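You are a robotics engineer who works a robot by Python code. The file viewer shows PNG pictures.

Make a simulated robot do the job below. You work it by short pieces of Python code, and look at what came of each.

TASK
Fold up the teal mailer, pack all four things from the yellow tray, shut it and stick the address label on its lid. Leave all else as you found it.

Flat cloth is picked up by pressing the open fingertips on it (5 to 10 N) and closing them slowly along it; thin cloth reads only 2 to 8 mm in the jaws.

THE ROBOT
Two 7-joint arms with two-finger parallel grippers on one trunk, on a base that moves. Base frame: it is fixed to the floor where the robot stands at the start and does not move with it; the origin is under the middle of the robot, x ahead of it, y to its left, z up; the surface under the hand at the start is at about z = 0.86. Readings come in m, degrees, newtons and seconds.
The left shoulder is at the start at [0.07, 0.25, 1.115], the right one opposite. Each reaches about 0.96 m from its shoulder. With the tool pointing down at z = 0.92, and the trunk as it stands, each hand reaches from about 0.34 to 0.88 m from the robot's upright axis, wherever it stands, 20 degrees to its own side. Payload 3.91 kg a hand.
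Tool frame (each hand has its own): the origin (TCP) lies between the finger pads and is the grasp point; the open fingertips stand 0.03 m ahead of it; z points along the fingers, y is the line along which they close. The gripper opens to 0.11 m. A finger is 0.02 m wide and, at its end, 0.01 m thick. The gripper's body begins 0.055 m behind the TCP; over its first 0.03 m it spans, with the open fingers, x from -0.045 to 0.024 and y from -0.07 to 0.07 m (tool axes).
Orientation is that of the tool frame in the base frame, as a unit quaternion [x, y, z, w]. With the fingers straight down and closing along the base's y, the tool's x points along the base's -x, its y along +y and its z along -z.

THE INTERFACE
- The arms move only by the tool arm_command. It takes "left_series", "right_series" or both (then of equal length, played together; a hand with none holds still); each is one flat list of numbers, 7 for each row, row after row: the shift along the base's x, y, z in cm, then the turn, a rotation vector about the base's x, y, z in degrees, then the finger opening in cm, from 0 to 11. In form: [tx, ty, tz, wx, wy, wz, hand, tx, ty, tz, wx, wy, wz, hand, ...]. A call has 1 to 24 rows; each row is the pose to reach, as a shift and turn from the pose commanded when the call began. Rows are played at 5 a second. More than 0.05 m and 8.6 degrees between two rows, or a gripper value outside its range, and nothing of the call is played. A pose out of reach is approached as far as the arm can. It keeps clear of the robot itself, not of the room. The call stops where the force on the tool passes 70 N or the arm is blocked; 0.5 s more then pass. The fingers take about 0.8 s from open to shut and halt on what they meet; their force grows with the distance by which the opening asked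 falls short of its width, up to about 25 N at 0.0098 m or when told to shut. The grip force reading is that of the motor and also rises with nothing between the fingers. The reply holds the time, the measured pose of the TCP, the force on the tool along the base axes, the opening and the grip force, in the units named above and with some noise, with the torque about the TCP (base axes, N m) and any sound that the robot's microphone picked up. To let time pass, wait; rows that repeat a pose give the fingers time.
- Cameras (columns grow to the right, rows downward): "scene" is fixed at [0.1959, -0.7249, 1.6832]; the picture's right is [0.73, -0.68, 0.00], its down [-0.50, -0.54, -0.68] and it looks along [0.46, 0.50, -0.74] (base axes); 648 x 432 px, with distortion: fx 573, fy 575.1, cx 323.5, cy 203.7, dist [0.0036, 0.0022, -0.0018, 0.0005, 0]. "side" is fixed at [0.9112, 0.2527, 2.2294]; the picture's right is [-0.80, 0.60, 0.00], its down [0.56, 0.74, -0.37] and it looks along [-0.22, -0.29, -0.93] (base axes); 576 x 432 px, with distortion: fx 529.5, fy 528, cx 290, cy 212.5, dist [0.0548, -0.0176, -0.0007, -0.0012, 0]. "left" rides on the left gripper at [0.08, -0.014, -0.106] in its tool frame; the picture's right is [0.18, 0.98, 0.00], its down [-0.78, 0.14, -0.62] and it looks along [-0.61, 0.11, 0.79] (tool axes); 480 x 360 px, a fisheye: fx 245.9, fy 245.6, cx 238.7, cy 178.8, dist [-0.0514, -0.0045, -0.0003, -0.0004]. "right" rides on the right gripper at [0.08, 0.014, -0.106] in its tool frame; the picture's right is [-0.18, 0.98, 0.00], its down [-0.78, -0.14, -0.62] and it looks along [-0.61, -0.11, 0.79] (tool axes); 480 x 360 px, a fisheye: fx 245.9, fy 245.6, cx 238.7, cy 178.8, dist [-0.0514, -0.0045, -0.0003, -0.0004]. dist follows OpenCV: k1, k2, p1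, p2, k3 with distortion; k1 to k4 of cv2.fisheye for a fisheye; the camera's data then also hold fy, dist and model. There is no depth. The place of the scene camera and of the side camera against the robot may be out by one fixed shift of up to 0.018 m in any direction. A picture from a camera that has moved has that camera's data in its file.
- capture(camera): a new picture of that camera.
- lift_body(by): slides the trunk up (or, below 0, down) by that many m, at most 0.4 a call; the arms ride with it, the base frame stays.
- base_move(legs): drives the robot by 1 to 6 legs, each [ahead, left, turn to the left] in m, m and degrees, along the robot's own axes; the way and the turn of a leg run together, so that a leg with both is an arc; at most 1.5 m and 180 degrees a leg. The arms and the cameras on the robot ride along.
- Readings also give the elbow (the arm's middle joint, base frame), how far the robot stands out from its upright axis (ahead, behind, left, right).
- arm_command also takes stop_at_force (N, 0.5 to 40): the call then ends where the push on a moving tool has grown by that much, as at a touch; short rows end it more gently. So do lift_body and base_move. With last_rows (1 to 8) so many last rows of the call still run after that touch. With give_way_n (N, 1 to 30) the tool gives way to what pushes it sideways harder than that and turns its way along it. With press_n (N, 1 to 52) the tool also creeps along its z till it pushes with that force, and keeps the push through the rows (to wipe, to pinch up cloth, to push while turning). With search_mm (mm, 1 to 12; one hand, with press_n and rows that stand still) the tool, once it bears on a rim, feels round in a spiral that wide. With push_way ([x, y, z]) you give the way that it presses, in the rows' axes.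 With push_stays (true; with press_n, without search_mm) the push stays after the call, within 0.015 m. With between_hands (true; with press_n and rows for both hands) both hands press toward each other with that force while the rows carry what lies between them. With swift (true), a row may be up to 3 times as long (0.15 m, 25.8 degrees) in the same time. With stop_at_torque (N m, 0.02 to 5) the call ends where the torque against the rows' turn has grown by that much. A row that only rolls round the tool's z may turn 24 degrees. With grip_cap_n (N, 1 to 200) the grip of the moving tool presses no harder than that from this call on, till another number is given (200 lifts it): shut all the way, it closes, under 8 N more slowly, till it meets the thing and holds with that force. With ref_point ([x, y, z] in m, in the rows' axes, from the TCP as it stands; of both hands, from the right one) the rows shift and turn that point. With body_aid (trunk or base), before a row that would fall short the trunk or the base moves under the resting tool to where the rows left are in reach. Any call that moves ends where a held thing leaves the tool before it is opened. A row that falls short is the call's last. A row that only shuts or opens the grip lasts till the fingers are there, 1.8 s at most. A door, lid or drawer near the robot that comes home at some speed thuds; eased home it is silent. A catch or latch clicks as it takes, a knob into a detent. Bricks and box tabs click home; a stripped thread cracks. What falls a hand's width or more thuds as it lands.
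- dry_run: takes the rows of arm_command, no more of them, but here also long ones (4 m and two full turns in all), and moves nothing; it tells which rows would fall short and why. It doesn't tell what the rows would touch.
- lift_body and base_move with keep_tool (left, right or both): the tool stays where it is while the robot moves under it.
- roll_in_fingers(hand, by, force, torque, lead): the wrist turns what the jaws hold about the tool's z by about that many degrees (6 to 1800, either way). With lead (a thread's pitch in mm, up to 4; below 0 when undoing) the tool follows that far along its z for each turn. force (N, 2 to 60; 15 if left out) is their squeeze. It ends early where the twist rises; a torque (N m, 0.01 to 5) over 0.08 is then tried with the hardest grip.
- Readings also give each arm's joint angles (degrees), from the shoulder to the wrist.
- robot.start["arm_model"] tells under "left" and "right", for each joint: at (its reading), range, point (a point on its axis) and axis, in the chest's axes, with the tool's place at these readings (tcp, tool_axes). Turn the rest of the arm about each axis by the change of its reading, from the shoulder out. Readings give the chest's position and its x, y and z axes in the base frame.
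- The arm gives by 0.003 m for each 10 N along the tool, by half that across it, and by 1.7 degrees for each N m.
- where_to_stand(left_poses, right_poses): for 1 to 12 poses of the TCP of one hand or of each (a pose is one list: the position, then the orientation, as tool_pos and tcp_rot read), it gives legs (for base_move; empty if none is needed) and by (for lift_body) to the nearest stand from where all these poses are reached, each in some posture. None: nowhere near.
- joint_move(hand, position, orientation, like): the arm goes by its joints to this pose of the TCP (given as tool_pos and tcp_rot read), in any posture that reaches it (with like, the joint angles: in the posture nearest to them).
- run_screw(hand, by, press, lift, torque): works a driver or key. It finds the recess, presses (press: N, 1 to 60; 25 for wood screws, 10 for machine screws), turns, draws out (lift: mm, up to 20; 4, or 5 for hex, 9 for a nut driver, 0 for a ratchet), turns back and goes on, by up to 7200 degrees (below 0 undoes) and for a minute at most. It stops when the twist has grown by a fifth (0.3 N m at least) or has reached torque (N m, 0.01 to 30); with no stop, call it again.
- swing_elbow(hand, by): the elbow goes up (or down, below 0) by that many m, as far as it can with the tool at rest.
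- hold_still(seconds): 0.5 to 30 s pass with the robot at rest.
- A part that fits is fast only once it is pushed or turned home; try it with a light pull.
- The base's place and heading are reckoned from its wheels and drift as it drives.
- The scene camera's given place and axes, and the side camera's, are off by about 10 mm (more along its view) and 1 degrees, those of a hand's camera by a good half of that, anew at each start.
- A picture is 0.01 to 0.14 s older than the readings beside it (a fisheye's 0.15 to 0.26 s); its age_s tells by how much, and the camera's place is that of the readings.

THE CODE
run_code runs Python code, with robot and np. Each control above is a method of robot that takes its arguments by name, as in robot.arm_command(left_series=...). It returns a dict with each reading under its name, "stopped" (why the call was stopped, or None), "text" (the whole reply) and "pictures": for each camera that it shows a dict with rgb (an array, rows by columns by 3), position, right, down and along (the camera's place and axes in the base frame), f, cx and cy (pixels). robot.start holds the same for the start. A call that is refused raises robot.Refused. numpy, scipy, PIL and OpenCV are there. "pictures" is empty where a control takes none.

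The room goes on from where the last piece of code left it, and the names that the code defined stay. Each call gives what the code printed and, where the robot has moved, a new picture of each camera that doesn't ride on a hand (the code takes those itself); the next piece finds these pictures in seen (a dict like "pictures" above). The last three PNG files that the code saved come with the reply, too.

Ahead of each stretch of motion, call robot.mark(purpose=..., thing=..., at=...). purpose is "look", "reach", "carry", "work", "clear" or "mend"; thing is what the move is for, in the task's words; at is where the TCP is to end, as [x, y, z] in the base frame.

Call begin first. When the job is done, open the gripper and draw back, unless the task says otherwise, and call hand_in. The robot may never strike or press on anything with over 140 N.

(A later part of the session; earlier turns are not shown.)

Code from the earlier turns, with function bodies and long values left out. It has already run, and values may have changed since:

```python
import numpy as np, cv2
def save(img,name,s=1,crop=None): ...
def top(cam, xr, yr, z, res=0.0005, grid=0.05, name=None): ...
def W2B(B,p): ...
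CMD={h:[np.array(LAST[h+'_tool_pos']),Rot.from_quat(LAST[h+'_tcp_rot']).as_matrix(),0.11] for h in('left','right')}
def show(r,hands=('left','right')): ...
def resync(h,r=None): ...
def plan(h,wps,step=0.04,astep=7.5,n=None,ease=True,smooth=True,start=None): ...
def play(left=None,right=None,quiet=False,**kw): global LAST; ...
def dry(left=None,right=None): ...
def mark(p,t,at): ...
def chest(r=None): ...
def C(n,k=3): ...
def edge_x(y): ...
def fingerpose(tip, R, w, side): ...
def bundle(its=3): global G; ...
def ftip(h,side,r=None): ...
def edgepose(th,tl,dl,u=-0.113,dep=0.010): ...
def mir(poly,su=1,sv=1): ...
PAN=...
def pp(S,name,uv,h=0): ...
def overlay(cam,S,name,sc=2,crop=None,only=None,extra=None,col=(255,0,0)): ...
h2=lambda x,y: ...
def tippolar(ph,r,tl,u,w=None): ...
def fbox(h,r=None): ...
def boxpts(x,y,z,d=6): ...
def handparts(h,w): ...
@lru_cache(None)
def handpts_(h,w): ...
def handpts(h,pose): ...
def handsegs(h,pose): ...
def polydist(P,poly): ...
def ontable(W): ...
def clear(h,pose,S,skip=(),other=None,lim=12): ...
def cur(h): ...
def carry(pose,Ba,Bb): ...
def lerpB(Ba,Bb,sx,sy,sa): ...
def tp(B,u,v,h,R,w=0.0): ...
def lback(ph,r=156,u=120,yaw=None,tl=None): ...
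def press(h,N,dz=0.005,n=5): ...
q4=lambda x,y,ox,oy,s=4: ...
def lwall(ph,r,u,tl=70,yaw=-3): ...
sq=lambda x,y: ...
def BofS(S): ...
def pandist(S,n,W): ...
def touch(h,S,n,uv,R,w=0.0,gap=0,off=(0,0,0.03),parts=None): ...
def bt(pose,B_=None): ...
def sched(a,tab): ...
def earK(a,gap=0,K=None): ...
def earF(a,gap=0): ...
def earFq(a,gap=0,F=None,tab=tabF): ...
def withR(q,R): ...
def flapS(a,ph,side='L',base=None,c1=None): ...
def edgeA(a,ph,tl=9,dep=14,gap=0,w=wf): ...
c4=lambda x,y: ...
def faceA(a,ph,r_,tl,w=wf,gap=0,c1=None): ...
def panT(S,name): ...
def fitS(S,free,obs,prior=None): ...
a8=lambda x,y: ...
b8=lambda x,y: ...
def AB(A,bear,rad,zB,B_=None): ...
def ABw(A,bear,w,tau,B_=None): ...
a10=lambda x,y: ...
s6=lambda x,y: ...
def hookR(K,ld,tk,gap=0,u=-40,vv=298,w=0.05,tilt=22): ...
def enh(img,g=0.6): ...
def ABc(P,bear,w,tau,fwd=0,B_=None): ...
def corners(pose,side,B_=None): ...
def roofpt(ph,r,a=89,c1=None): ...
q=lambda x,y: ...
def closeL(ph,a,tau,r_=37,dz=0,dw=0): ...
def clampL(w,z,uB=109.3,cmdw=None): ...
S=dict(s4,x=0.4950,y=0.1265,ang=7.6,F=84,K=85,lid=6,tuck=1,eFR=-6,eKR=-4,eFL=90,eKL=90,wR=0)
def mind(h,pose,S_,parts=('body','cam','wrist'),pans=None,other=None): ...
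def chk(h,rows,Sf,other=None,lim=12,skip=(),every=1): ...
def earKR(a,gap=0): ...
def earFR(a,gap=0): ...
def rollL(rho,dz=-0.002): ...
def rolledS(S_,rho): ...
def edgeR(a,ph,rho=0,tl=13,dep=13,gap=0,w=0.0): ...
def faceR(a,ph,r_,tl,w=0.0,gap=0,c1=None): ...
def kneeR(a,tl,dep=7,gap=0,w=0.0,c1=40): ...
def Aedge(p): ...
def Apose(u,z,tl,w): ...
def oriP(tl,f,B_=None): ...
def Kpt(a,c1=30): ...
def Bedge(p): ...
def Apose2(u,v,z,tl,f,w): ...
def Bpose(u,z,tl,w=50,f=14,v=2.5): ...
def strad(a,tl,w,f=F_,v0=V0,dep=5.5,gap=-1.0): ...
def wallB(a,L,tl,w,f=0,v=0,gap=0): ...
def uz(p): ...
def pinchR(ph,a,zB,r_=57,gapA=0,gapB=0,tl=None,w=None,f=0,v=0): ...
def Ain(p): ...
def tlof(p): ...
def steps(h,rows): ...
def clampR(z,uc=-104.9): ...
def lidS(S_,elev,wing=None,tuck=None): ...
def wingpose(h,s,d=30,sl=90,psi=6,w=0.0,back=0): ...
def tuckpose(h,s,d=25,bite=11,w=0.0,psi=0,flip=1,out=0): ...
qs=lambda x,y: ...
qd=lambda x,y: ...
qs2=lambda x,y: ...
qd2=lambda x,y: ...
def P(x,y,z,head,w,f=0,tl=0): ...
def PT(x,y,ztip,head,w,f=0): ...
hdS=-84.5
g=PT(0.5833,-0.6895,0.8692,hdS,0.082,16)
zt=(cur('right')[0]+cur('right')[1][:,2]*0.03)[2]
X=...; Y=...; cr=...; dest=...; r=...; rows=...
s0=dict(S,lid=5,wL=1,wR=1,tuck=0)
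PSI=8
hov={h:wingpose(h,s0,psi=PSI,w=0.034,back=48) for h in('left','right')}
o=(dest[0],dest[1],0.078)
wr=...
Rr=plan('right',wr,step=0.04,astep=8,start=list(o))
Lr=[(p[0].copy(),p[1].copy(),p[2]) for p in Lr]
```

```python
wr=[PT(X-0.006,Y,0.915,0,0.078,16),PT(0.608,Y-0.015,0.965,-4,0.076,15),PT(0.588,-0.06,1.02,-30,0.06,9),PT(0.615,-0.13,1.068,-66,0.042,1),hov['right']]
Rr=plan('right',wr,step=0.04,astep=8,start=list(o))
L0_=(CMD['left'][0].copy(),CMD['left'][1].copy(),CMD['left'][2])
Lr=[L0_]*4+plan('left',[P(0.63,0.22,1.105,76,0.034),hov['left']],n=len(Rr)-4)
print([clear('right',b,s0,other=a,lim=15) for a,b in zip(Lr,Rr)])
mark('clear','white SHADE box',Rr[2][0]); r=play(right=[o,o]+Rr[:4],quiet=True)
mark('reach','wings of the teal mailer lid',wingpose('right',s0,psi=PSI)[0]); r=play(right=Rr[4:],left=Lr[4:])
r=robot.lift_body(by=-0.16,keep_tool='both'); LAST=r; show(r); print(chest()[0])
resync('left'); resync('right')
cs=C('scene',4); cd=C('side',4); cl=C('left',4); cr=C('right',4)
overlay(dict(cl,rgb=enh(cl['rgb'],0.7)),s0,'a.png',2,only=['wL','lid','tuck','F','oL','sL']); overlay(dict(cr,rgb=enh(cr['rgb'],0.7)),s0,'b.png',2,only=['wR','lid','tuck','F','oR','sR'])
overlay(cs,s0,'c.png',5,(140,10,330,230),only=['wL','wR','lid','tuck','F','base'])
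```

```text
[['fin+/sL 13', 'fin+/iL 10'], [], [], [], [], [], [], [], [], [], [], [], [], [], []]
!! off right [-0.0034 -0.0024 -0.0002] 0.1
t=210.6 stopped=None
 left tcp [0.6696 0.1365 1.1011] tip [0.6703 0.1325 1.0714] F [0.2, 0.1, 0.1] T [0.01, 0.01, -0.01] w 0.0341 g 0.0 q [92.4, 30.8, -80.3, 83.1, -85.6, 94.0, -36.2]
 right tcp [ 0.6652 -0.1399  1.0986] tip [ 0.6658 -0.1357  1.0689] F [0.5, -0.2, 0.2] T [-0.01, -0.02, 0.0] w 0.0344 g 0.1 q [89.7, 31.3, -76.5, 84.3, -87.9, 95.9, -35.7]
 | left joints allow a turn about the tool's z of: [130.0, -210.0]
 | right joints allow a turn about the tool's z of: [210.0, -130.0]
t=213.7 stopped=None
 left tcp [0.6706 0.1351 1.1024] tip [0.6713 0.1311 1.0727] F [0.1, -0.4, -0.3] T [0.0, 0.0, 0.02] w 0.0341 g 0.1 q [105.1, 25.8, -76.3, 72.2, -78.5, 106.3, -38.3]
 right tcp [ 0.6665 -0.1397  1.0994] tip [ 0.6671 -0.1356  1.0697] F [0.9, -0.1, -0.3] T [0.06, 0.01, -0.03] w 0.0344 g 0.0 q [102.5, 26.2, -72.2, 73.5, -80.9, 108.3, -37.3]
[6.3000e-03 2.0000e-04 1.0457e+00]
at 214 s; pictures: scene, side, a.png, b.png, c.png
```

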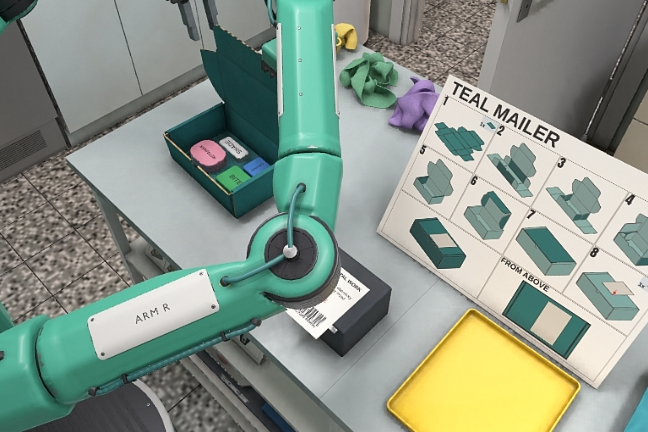

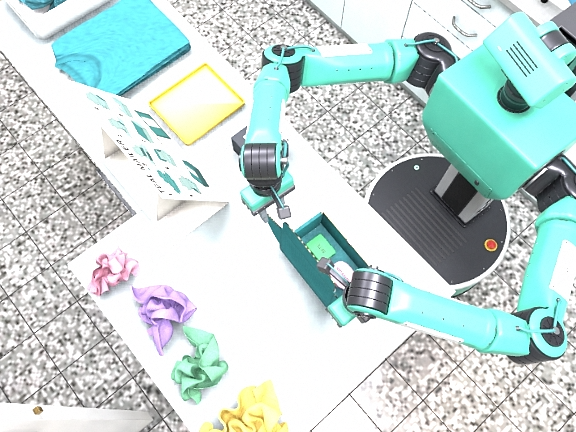

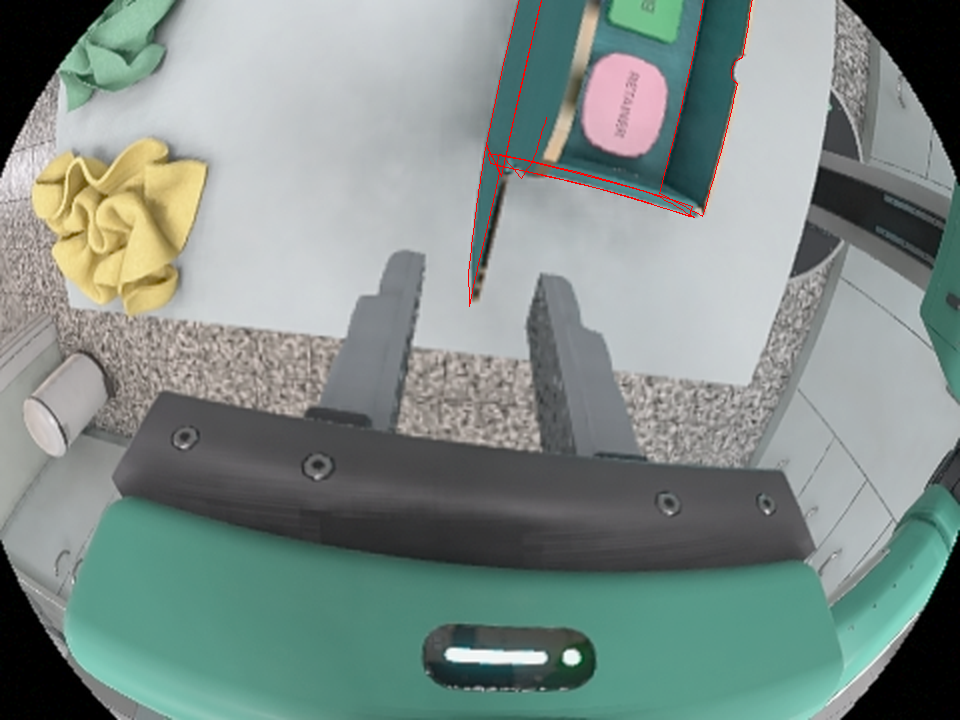

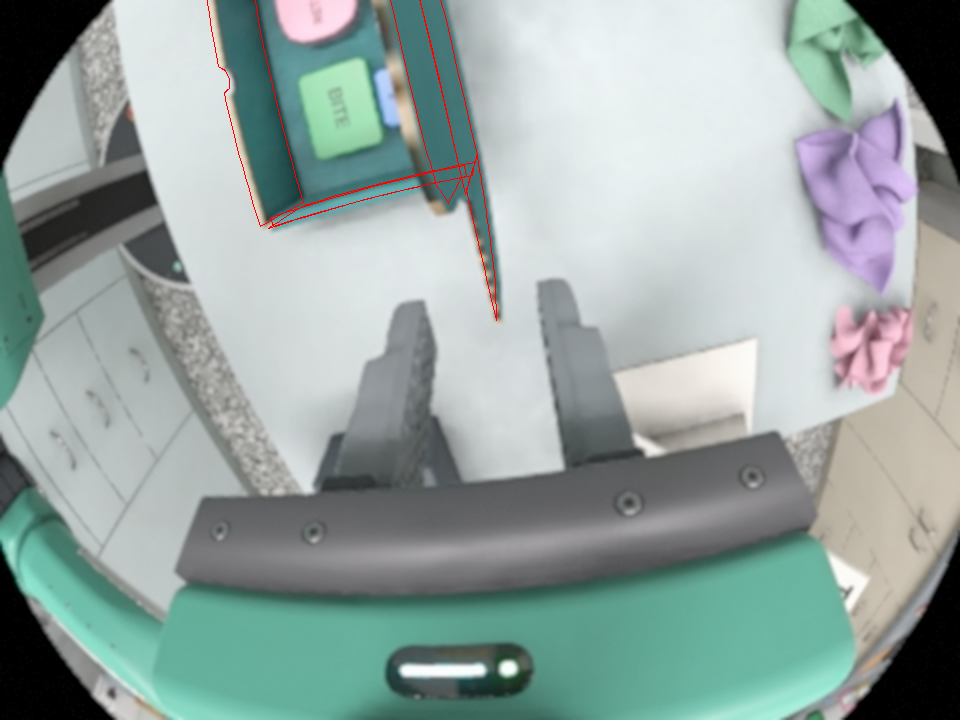

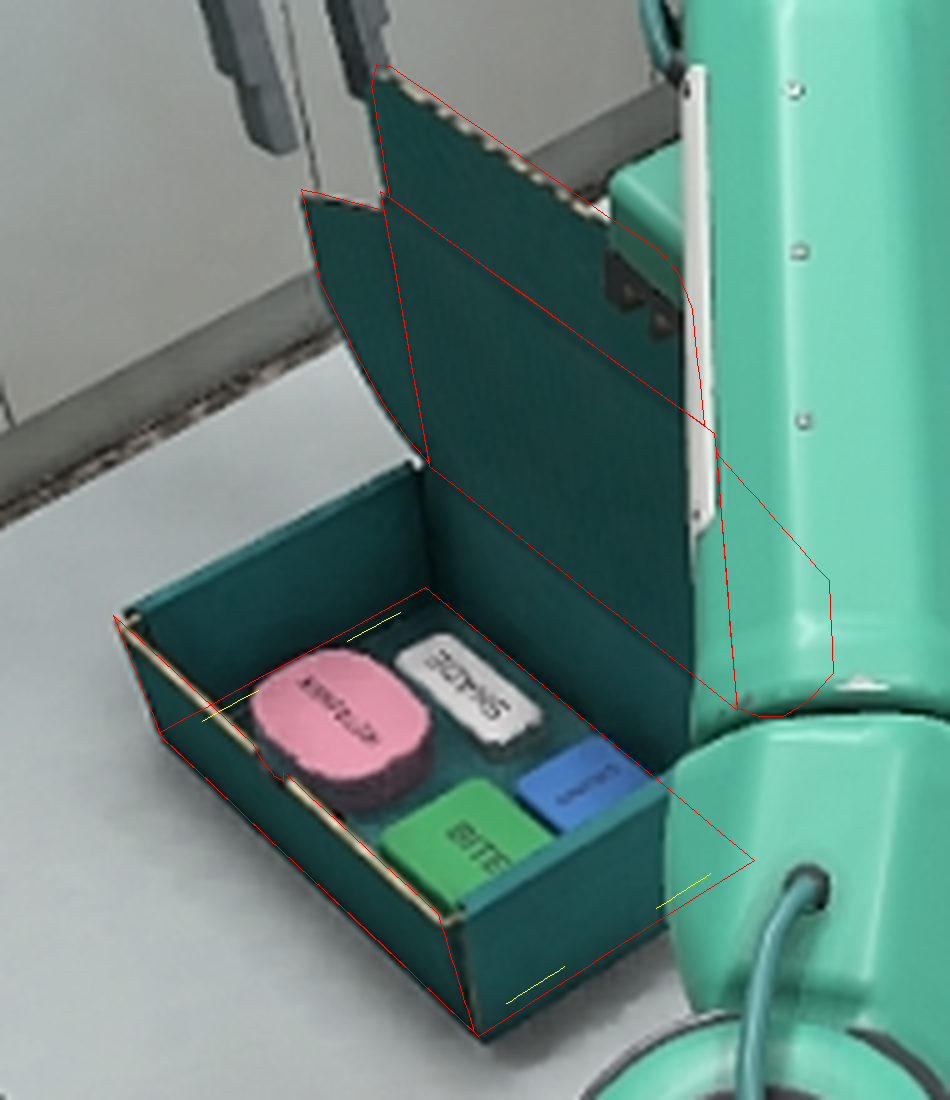

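```python
obs=[(cl,'wL',(155,236,-1.35),h2(476,299)),(cl,'wL',(96.6,255,-1.35),h2(506,178)),(cl,'F',(105,-134.2,-1.35),h2(703,214)),(cl,'tuck',(84,321,-1.35),h2(553,152)),
     (cr,'wR',(-155,236,-1.35),h2(497,320)),(cr,'wR',(-96.6,255,-1.35),h2(467,203)),(cr,'F',(-105,-134.2,-1.35),h2(264,225)),(cr,'tuck',(-84,321,-1.35),h2(432,200))]
s1=fitS(s0,['x','y','ang','lid','wL','wR','tuck'],obs,prior={'x':(0.6,0.003),'tuck':(0,2),'wL':(1,3),'wR':(1,3)})
overlay(dict(cl,rgb=enh(cl['rgb'],0.7)),s1,'a.png',6,(210,40,370,170),only=['wL','lid','tuck','F','oL','sL']); overlay(dict(cr,rgb=enh(cr['rgb'],0.7)),s1,'b.png',6,(110,50,270,180),only=['wR','lid','tuck','F','oR','sR'])
PSI=10; DD=32
el0=180-s1['K']-s1['lid']; print(el0)
def wingS(el,wg):
    s=lidS(s1,el); s['wL']=wg+s1['wL']*max(0,1-wg/30); s['wR']=wg+s1['wR']*max(0,1-wg/30); return s
def W1(el,wg,w=0.0,back=0): return {h:wingpose(h,wingS(el,wg),d=DD,sl=90,psi=PSI,w=w,back=back) for h in('left','right')}
seq=[(el0,0),(el0,25),(el0,50),(el0,75),(el0,98),(70,98),(50,98),(33,98)]
for el,wg in seq:
    p=W1(el,wg); print(el,wg,bt(p['left']),clear('left',p['left'],wingS(el,wg),skip=('wL',),other=p['right'],lim=14))
dry(left=[W1(*k)['left'] for k in seq],right=[W1(*k)['right'] for k in seq]);
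```

```text
{'x': 0.6021, 'y': -0.0028, 'ang': 0.4, 'lid': 7.2, 'wL': 1.7, 'wR': 1.8, 'tuck': -0.9} res [0.2 1.5 0.2 5.3 0.5 1.3 0.5 0.2 0.2 2.9 0.  3.2 0.  2.9 1.  0.8 0.7 0.5
 0.2 0.3]
86.83935970650883
86.83935970650883 0 [126.  67. 158.] []
86.83935970650883 25 [124.  55. 158.] []
86.83935970650883 50 [116.  44. 157.] []
86.83935970650883 75 [104.  37. 157.] []
86.83935970650883 98 [ 91.  36. 156.] []
70 98 [ 91.  12. 142.] []
50 98 [ 91. -10. 117.] []
33 98 [ 91. -21.  91.] ['tip+/sL 14', 'tip-/oL 13', 'tip-/sL 9', 'tip-/iL 12']
every row is in reach
at 214 s; pictures: scene, side, a.png, b.png
```

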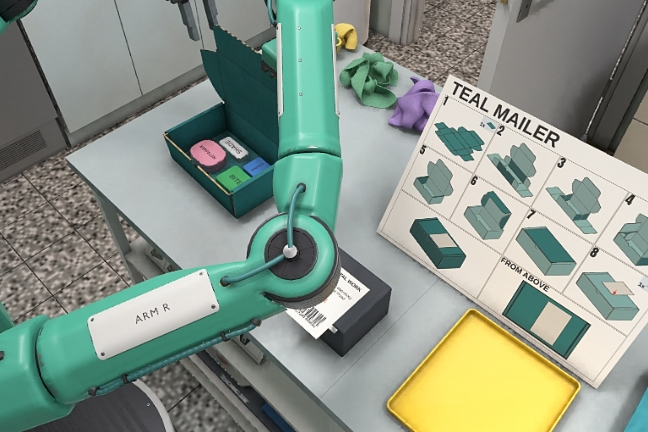

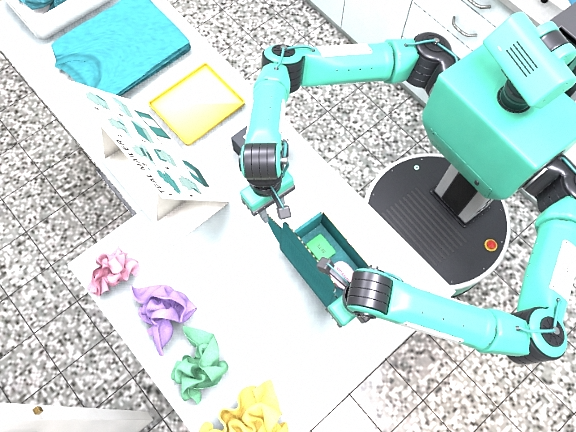

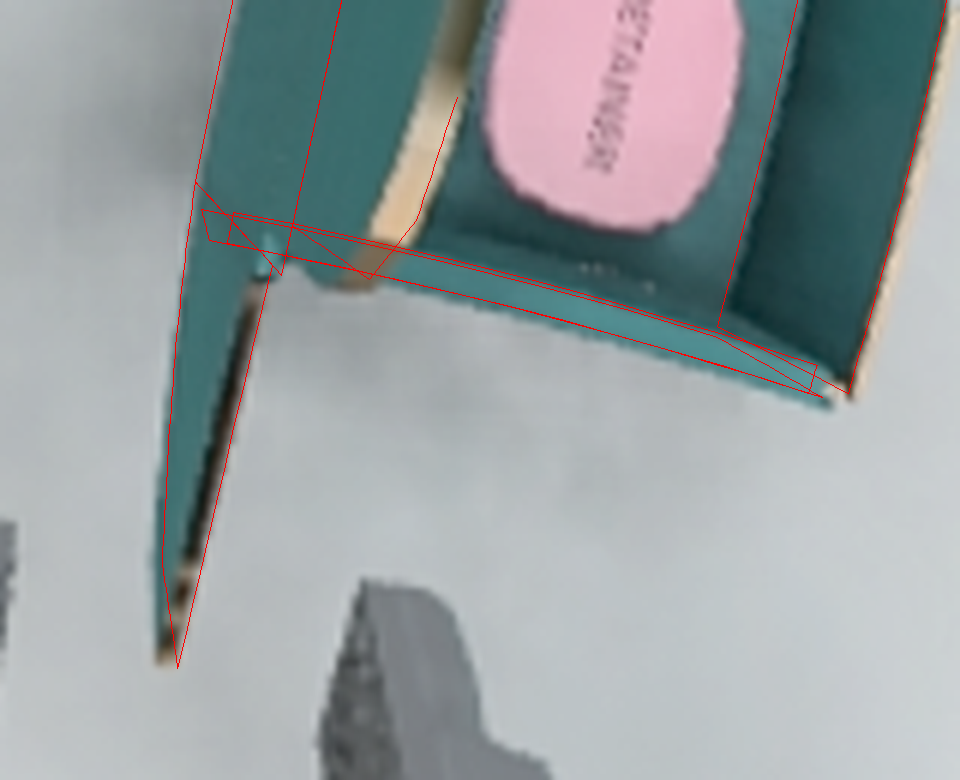

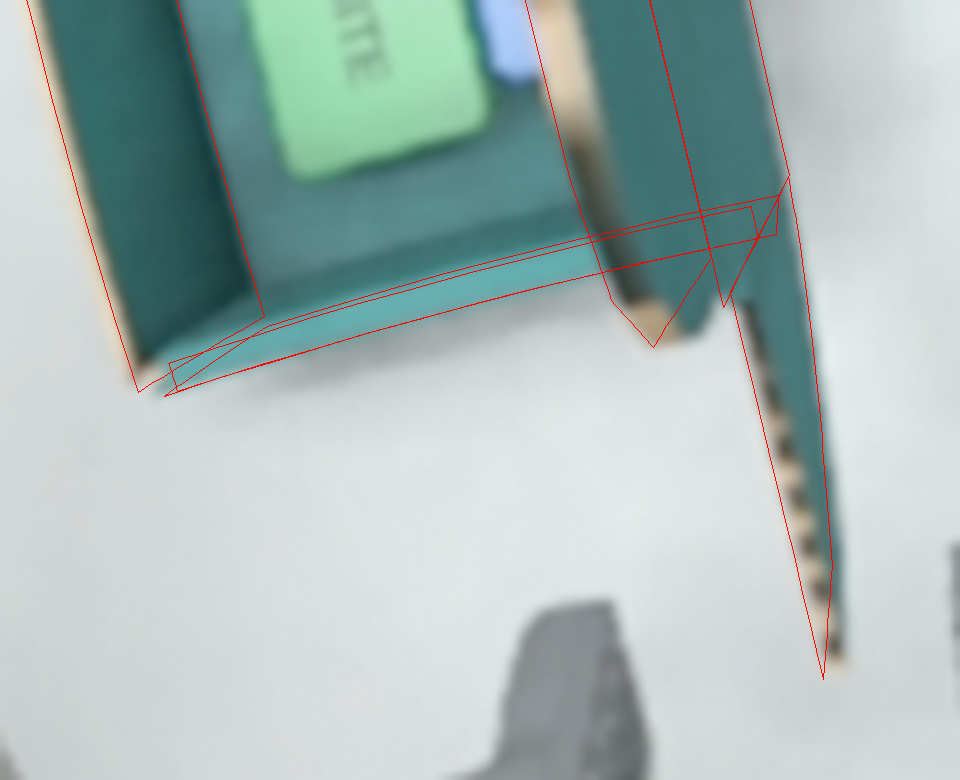

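```python
s1.update(y=-0.0012,x=0.6015,ang=0.3,lid=7.0); el0=180-s1['K']-s1['lid']; B=BofS(s1)
ds=[W1(el0,0,0.030,34),W1(el0,0,0.026,16),W1(el0,0,0.022,3),W1(el0,0,0.014,0),W1(el0,0,0.0,0),W1(el0,0,0.0,0)]
mark('reach','wings of the teal mailer lid',ds[-1]['right'][0])
r=play(left=[p['left'] for p in ds],right=[p['right'] for p in ds])
angs=[3,9,16,24,32,40,48,56,64,72,80,88,94,98]
if max(r['left_width'],r['right_width'])<0.004:
    fd=[W1(el0,a) for a in angs]
    mark('work','wings of the teal mailer lid',fd[-1]['right'][0])
    r=play(left=[p['left'] for p in fd[:6]],right=[p['right'] for p in fd[:6]])
    if not r['stopped'] and max(np.abs(r['left_force']).max(),np.abs(r['right_force']).max())<12:
        r=play(left=[p['left'] for p in fd[6:]],right=[p['right'] for p in fd[6:]])
cs=C('scene',4); cd=C('side',4); cl=C('left',4); cr=C('right',4)
sw=wingS(el0,98)
overlay(dict(cl,rgb=enh(cl['rgb'],0.7)),sw,'a.png',2,only=['wL','wR','lid','F','oL','sL']); overlay(dict(cr,rgb=enh(cr['rgb'],0.7)),sw,'b.png',2,only=['wR','wL','lid','F','oR','sR'])
overlay(cs,sw,'c.png',5,(140,10,330,230),only=['wL','wR','lid','tuck','F','base'])
```

```text
t=215.8 stopped=None
 left tcp [0.665  0.1345 1.0499] tip [0.6666 0.1292 1.0204] F [0.3, -0.1, 0.0] T [0.03, -0.04, 0.01] w 0.0017 g 25.2 q [102.5, 30.0, -80.3, 80.0, -78.1, 97.4, -35.4]
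 right tcp [ 0.6654 -0.1336  1.0504] tip [ 0.667  -0.1283  1.0209] F [-0.3, -0.1, -0.3] T [0.0, 0.07, 0.04] w 0.0018 g 24.7 q [99.8, 29.5, -76.1, 79.8, -81.0, 99.8, -35.3]
 | left joints allow a turn about the tool's z of: [130.0, -210.0]
 | right joints allow a turn about the tool's z of: [210.0, -130.0]
t=217.5 stopped=None
 left tcp [0.6423 0.1246 1.0495] tip [0.6471 0.1206 1.0202] F [0.0, -3.1, -0.4] T [-0.06, -0.03, -0.19] w 0.0021 g 25.1 q [104.5, 32.2, -82.4, 89.1, -81.8, 93.6, 8.6]
 right tcp [ 0.6424 -0.1267  1.0482] tip [ 0.6473 -0.1227  1.0189] F [-0.3, 3.4, -0.8] T [-0.01, 0.01, 0.17] w 0.0023 g 24.8 q [101.3, 31.9, -77.7, 89.0, -84.7, 96.6, 8.5]
 | left joints allow a turn about the tool's z of: [180.0, -160.0]
 | right joints allow a turn about the tool's z of: [160.0, -180.0]
t=219.4 stopped=None
 left tcp [0.6266 0.0916 1.0481] tip [0.6334 0.0922 1.0189] F [-0.2, -4.6, -0.3] T [0.01, 0.04, -0.25] w 0.0021 g 25.2 q [109.2, 26.8, -88.1, 91.3, -85.2, 95.5, 72.7]
 right tcp [ 0.6289 -0.0934  1.0477] tip [ 0.6357 -0.0941  1.0185] F [0.5, 3.7, -0.2] T [0.01, 0.01, 0.25] w 0.0023 g 25.2 q [105.6, 26.6, -83.1, 91.0, -88.4, 99.1, 72.2]
 | left joints allow a turn about the tool's z of: [240.0, -100.0]
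 | right joints allow a turn about the tool's z of: [100.0, -240.0]
at 219 s; pictures: scene, side, a.png, b.png, c.png
```

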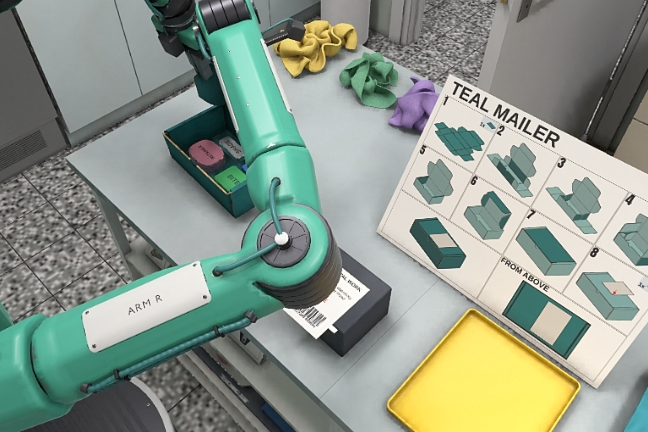

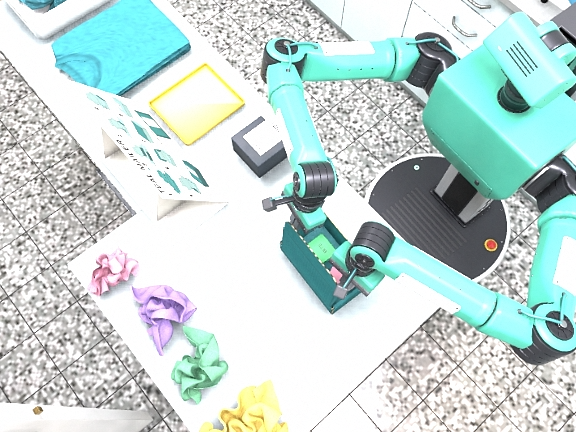

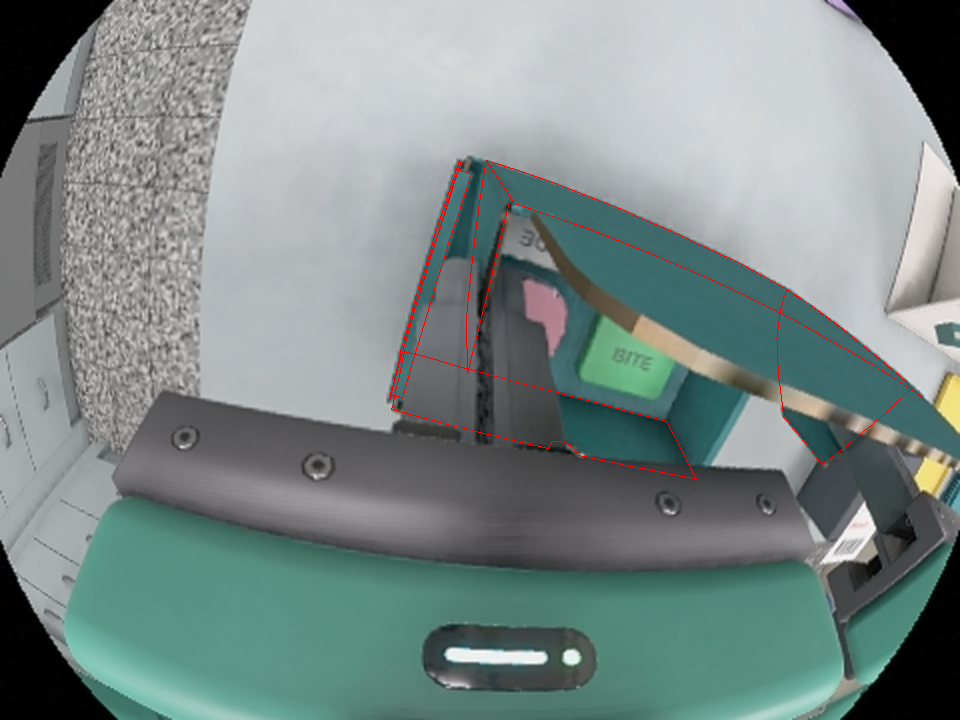

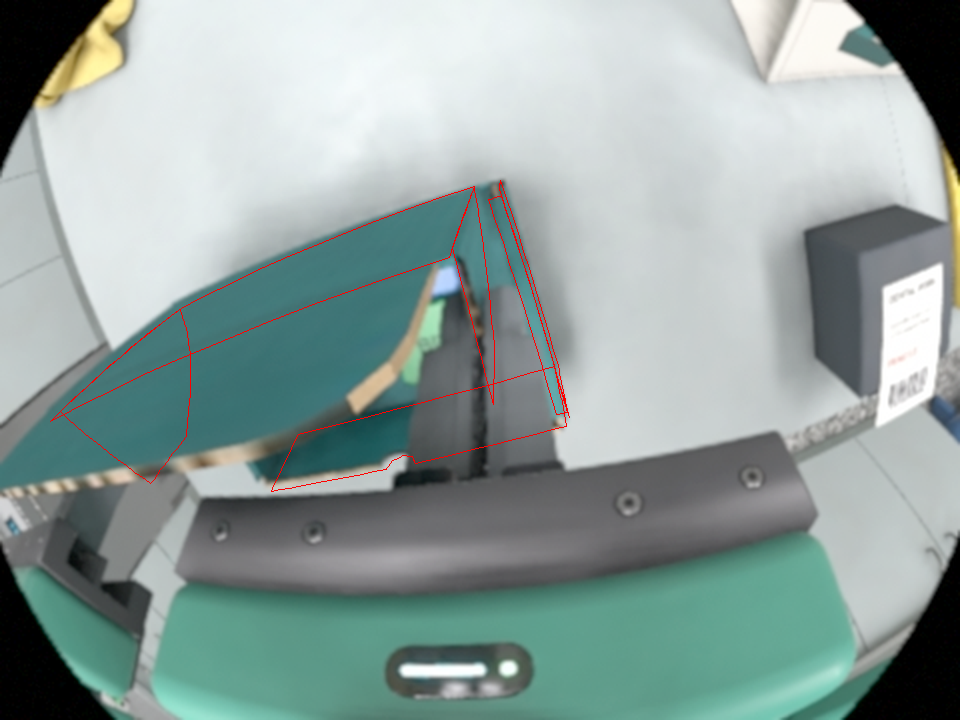

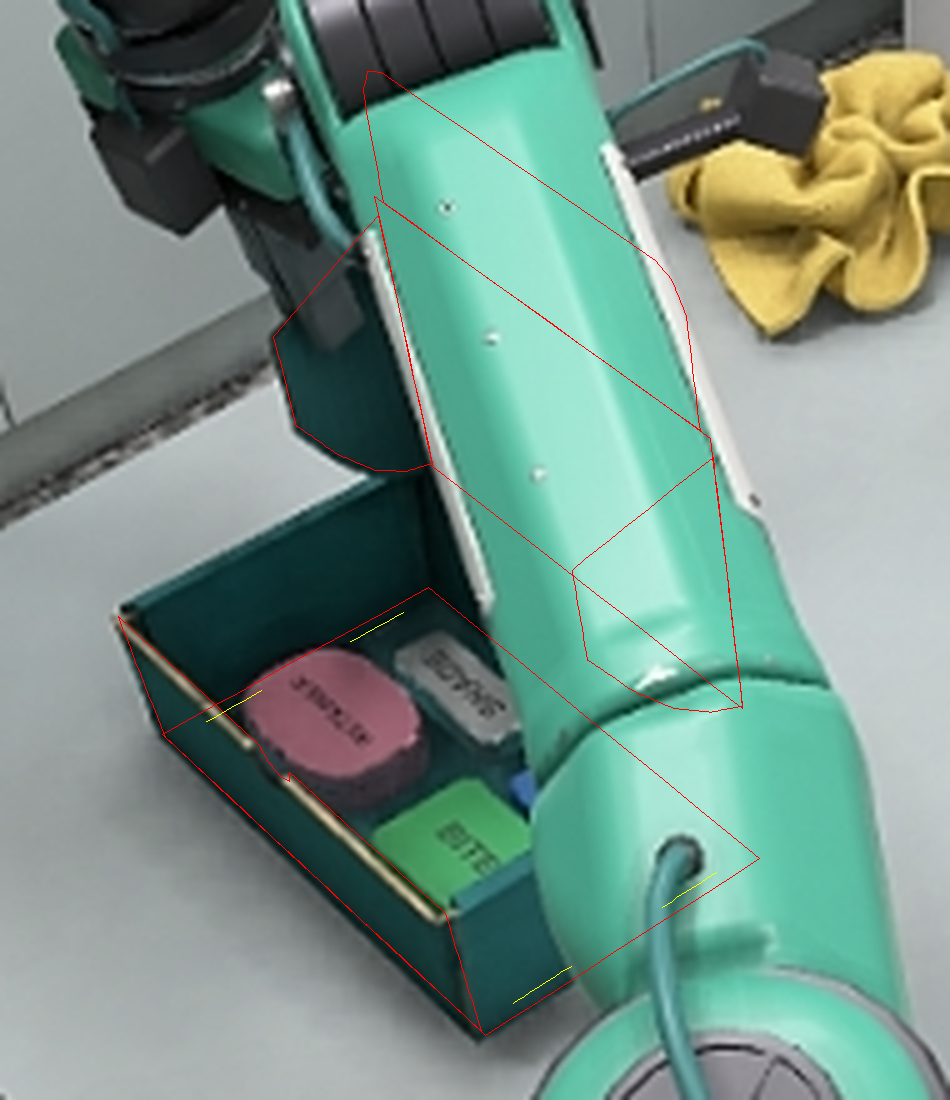

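```python
cs={n:C(n) for n in ('scene','side','left','right')}
Sx=wingS(87,98)
overlay(cs['scene'],Sx,'a.png',sc=2)
overlay(cs['side'],Sx,'b.png',sc=2)
save(np.hstack([cs['left']['rgb'],cs['right']['rgb']]),'c.png',1.5)
```

```text
at 219 s; pictures: a.png, b.png, c.png
```

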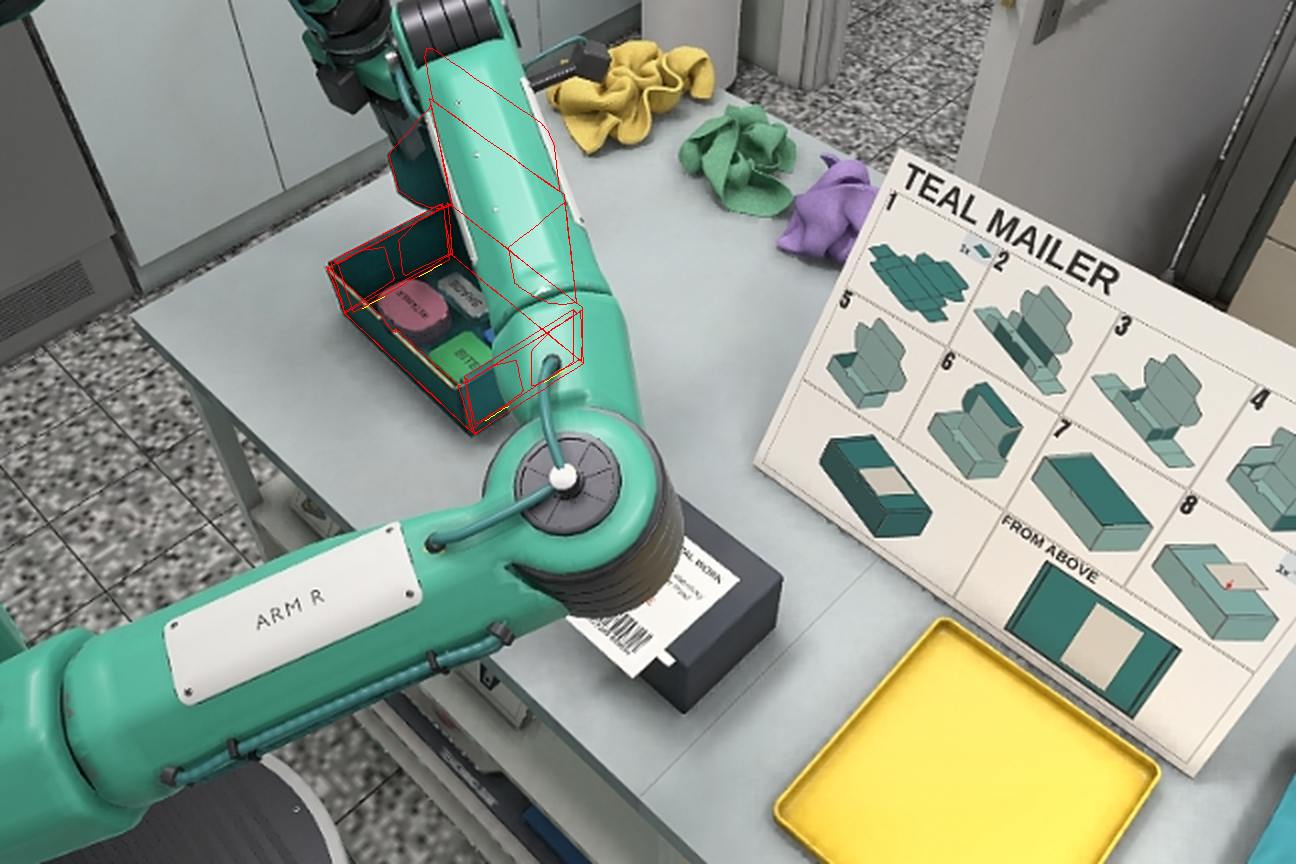

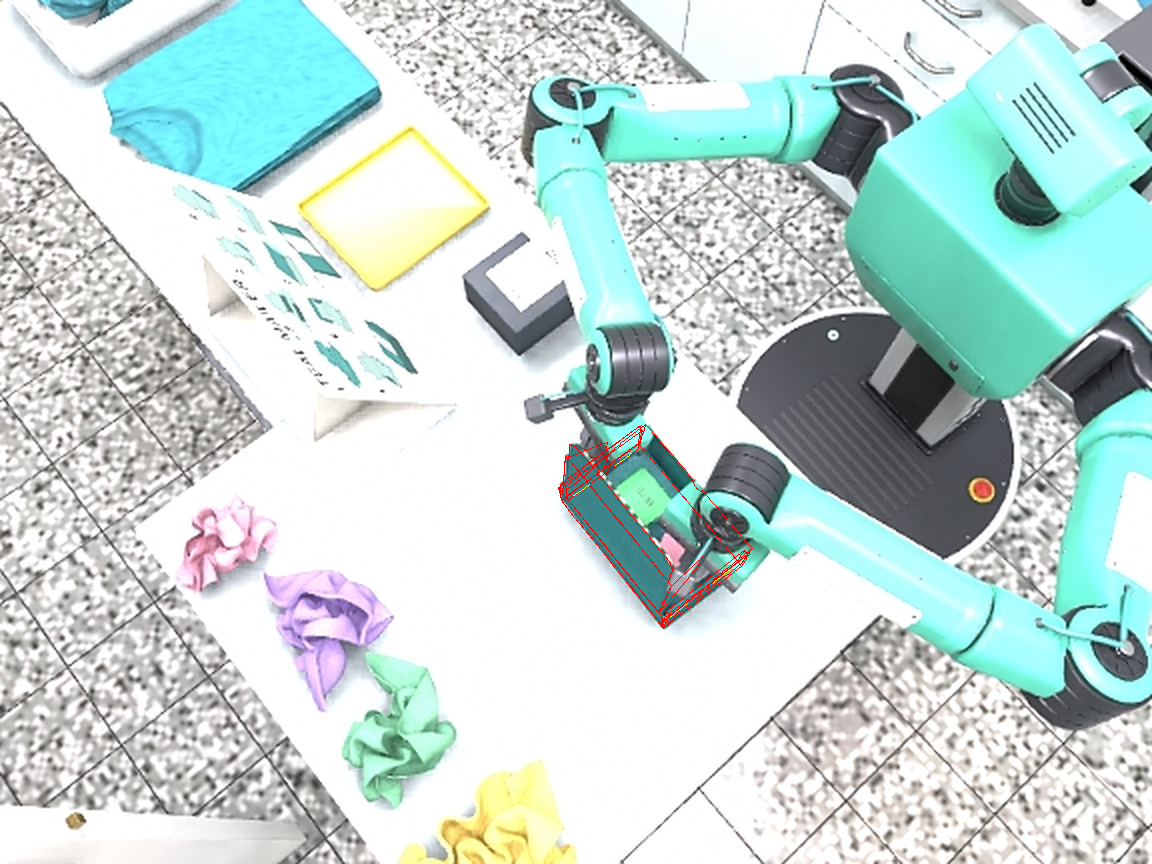

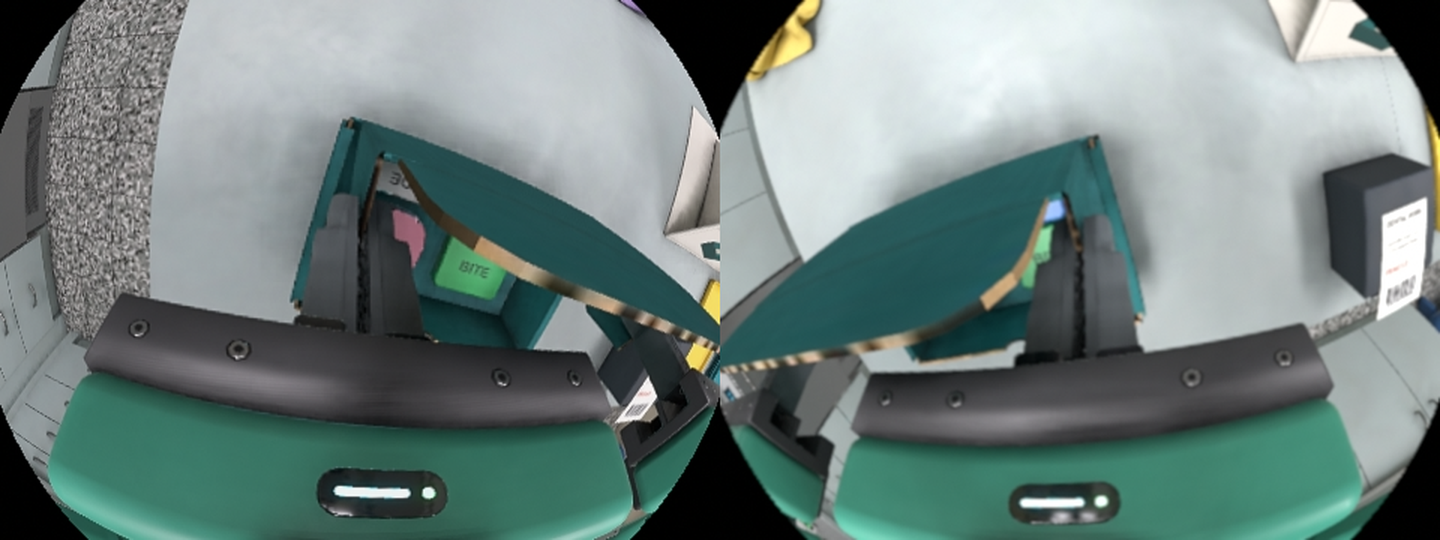

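```python
els=[84,78,72,66,60,54,48,42,37,33,30]
rowsL=[W1(e,98)['left'] for e in els]; rowsR=[W1(e,98)['right'] for e in els]
print(steps('left',rowsL))
for e,pl,pr in zip(els,rowsL,rowsR):
    s=wingS(e,98)
    w=W2B(B,pp(s,'wL',PAN['wL'][3]))*1000
    print(e,'tipL',bt(pl),clear('left',pl,s,skip=('wL',),other=pr,lim=10),'| wing',w.round(0).astype(int).tolist())
print(LAST['text'])
```

```text
[(7, np.float64(3.0)), (13, np.float64(6.0)), (13, np.float64(6.0)), (13, np.float64(6.0)), (13, np.float64(6.0)), (13, np.float64(6.0)), (13, np.float64(6.0)), (13, np.float64(6.0)), (11, np.float64(5.0)), (9, np.float64(4.0)), (7, np.float64(3.0))]
84 tipL [ 93.  30. 155.] [] | wing [[97, 71, 70], [95, 57, 73], [93, 41, 83], [91, 24, 99], [88, 7, 121], [88, 3, 163], [97, 58, 188]]
78 tipL [ 93.  21. 150.] [] | wing [[97, 71, 70], [95, 57, 72], [93, 40, 80], [91, 21, 94], [88, 2, 114], [88, -7, 155], [97, 46, 186]]
72 tipL [ 93.  13. 144.] [] | wing [[97, 70, 70], [95, 56, 70], [93, 39, 76], [91, 19, 89], [88, -2, 107], [88, -15, 147], [97, 34, 183]]
66 tipL [ 93.   5. 138.] [] | wing [[97, 70, 70], [95, 56, 69], [93, 38, 73], [91, 17, 83], [88, -6, 99], [88, -23, 137], [97, 22, 178]]
60 tipL [ 93.  -2. 130.] [] | wing [[97, 70, 70], [95, 56, 67], [93, 38, 69], [91, 16, 78], [88, -9, 91], [88, -30, 127], [97, 11, 173]]
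54 tipL [ 93.  -8. 122.] [] | wing [[97, 70, 69], [95, 56, 66], [93, 38, 66], [91, 15, 72], [88, -11, 82], [88, -36, 116], [97, 0, 166]]
48 tipL [ 93. -13. 114.] [] | wing [[97, 70, 69], [95, 57, 64], [93, 38, 62], [91, 15, 66], [88, -12, 74], [88, -40, 105], [97, -10, 158]]
42 tipL [ 93. -17. 105.] [] | wing [[97, 70, 69], [95, 57, 63], [93, 39, 59], [91, 16, 60], [88, -12, 65], [88, -43, 93], [97, -19, 149]]
37 tipL [ 93. -20.  97.] [] | wing [[97, 70, 69], [95, 58, 62], [93, 40, 56], [91, 17, 55], [88, -11, 58], [88, -45, 83], [97, -25, 141]]
33 tipL [ 93. -22.  91.] ['tip-/sL 9'] | wing [[97, 70, 69], [95, 58, 61], [93, 41, 54], [91, 18, 52], [88, -10, 52], [88, -46, 75], [97, -30, 134]]
30 tipL [ 93. -23.  86.] ['tip-/oL 9', 'tip-/sL 4', 'tip-/iL 7'] | wing [[97, 70, 69], [95, 59, 60], [93, 42, 53], [91, 19, 49], [88, -9, 48], [88, -46, 69], [97, -33, 129]]
t: 219.4
left_tool_pos: [0.6266, 0.0916, 1.0481]
left_tcp_rot: [0.991, 0.07, 0.115, -0.002]
left_force: [-0.2, -4.6, -0.3]
left_wrist_torque: [0.01, 0.04, -0.25]
left_width: 0.0021
left_gripper_force: 25.2
left_joint angles: [109.2, 26.8, -88.1, 91.3, -85.2, 95.5, 72.7]
left_elbow: [0.4139, 0.4137, 1.1624]
right_tool_pos: [0.6289, -0.0934, 1.0477]
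right_tcp_rot: [0.991, -0.067, 0.114, 0.004]
right_force: [0.5, 3.7, -0.2]
right_wrist_torque: [0.01, 0.01, 0.25]
right_width: 0.0023
right_gripper_force: 25.2
right_joint angles: [105.6, 26.6, -83.1, 91.0, -88.4, 99.1, 72.2]
right_elbow: [0.4203, -0.4092, 1.1465]
left joints allow a turn about the tool's z of: [240.0, -100.0]
right joints allow a turn about the tool's z of: [100.0, -240.0]
trunk travel left (down, up): [-0.481, 0.459]
robot x, y, heading: [0.0008, 0.0024, -0.2]
stands out: [0.703, 0.29, 0.483, 0.485]
chest position: [0.0054, -0.0008, 1.0436]
chest axes: [[1.0, 0.0, -0.0046], [0.0, 1.0, 0.0], [0.0046, 0.0, 1.0]]
at 219 s; pictures: none, as the robot has not moved
```

```python
els=[85,80,74,69,66]
rowsL=[W1(e,98)['left'] for e in els]; rowsR=[W1(e,98)['right'] for e in els]
mark('work','teal mailer: swing the lid down with its wings inside the walls',rowsL[-1][0])
r=play(left=rowsL,right=rowsR)
cs={n:C(n) for n in ('scene','side','left','right')}
Sx=wingS(66,98)
overlay(cs['scene'],Sx,'a.png',sc=4,crop=(130,20,330,240))
overlay(cs['left'],Sx,'b.png',sc=4,crop=(150,40,400,260))
overlay(cs['right'],Sx,'c.png',sc=4,crop=(80,40,330,260))
```

```text
t=220.9 stopped=None
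 left tcp [0.5876 0.0904 1.0259] tip [0.6044 0.091  1.0011] F [0.1, -3.7, 0.5] T [0.14, 0.01, -0.14] w 0.0021 g 25.2 q [110.4, 32.7, -91.8, 113.0, -104.6, 87.2, 88.9]
 right tcp [ 0.5895 -0.0928  1.0252] tip [ 0.6062 -0.0934  1.0003] F [-0.2, 3.8, 1.8] T [-0.15, 0.11, 0.18] w 0.0023 g 25.1 q [105.4, 32.6, -85.9, 112.6, -107.1, 91.5, 87.2]
 | left joints allow a turn about the tool's z of: [260.0, -90.0]
 | right joints allow a turn about the tool's z of: [90.0, -260.0]
at 221 s; pictures: scene, side, a.png, b.png, c.png
```

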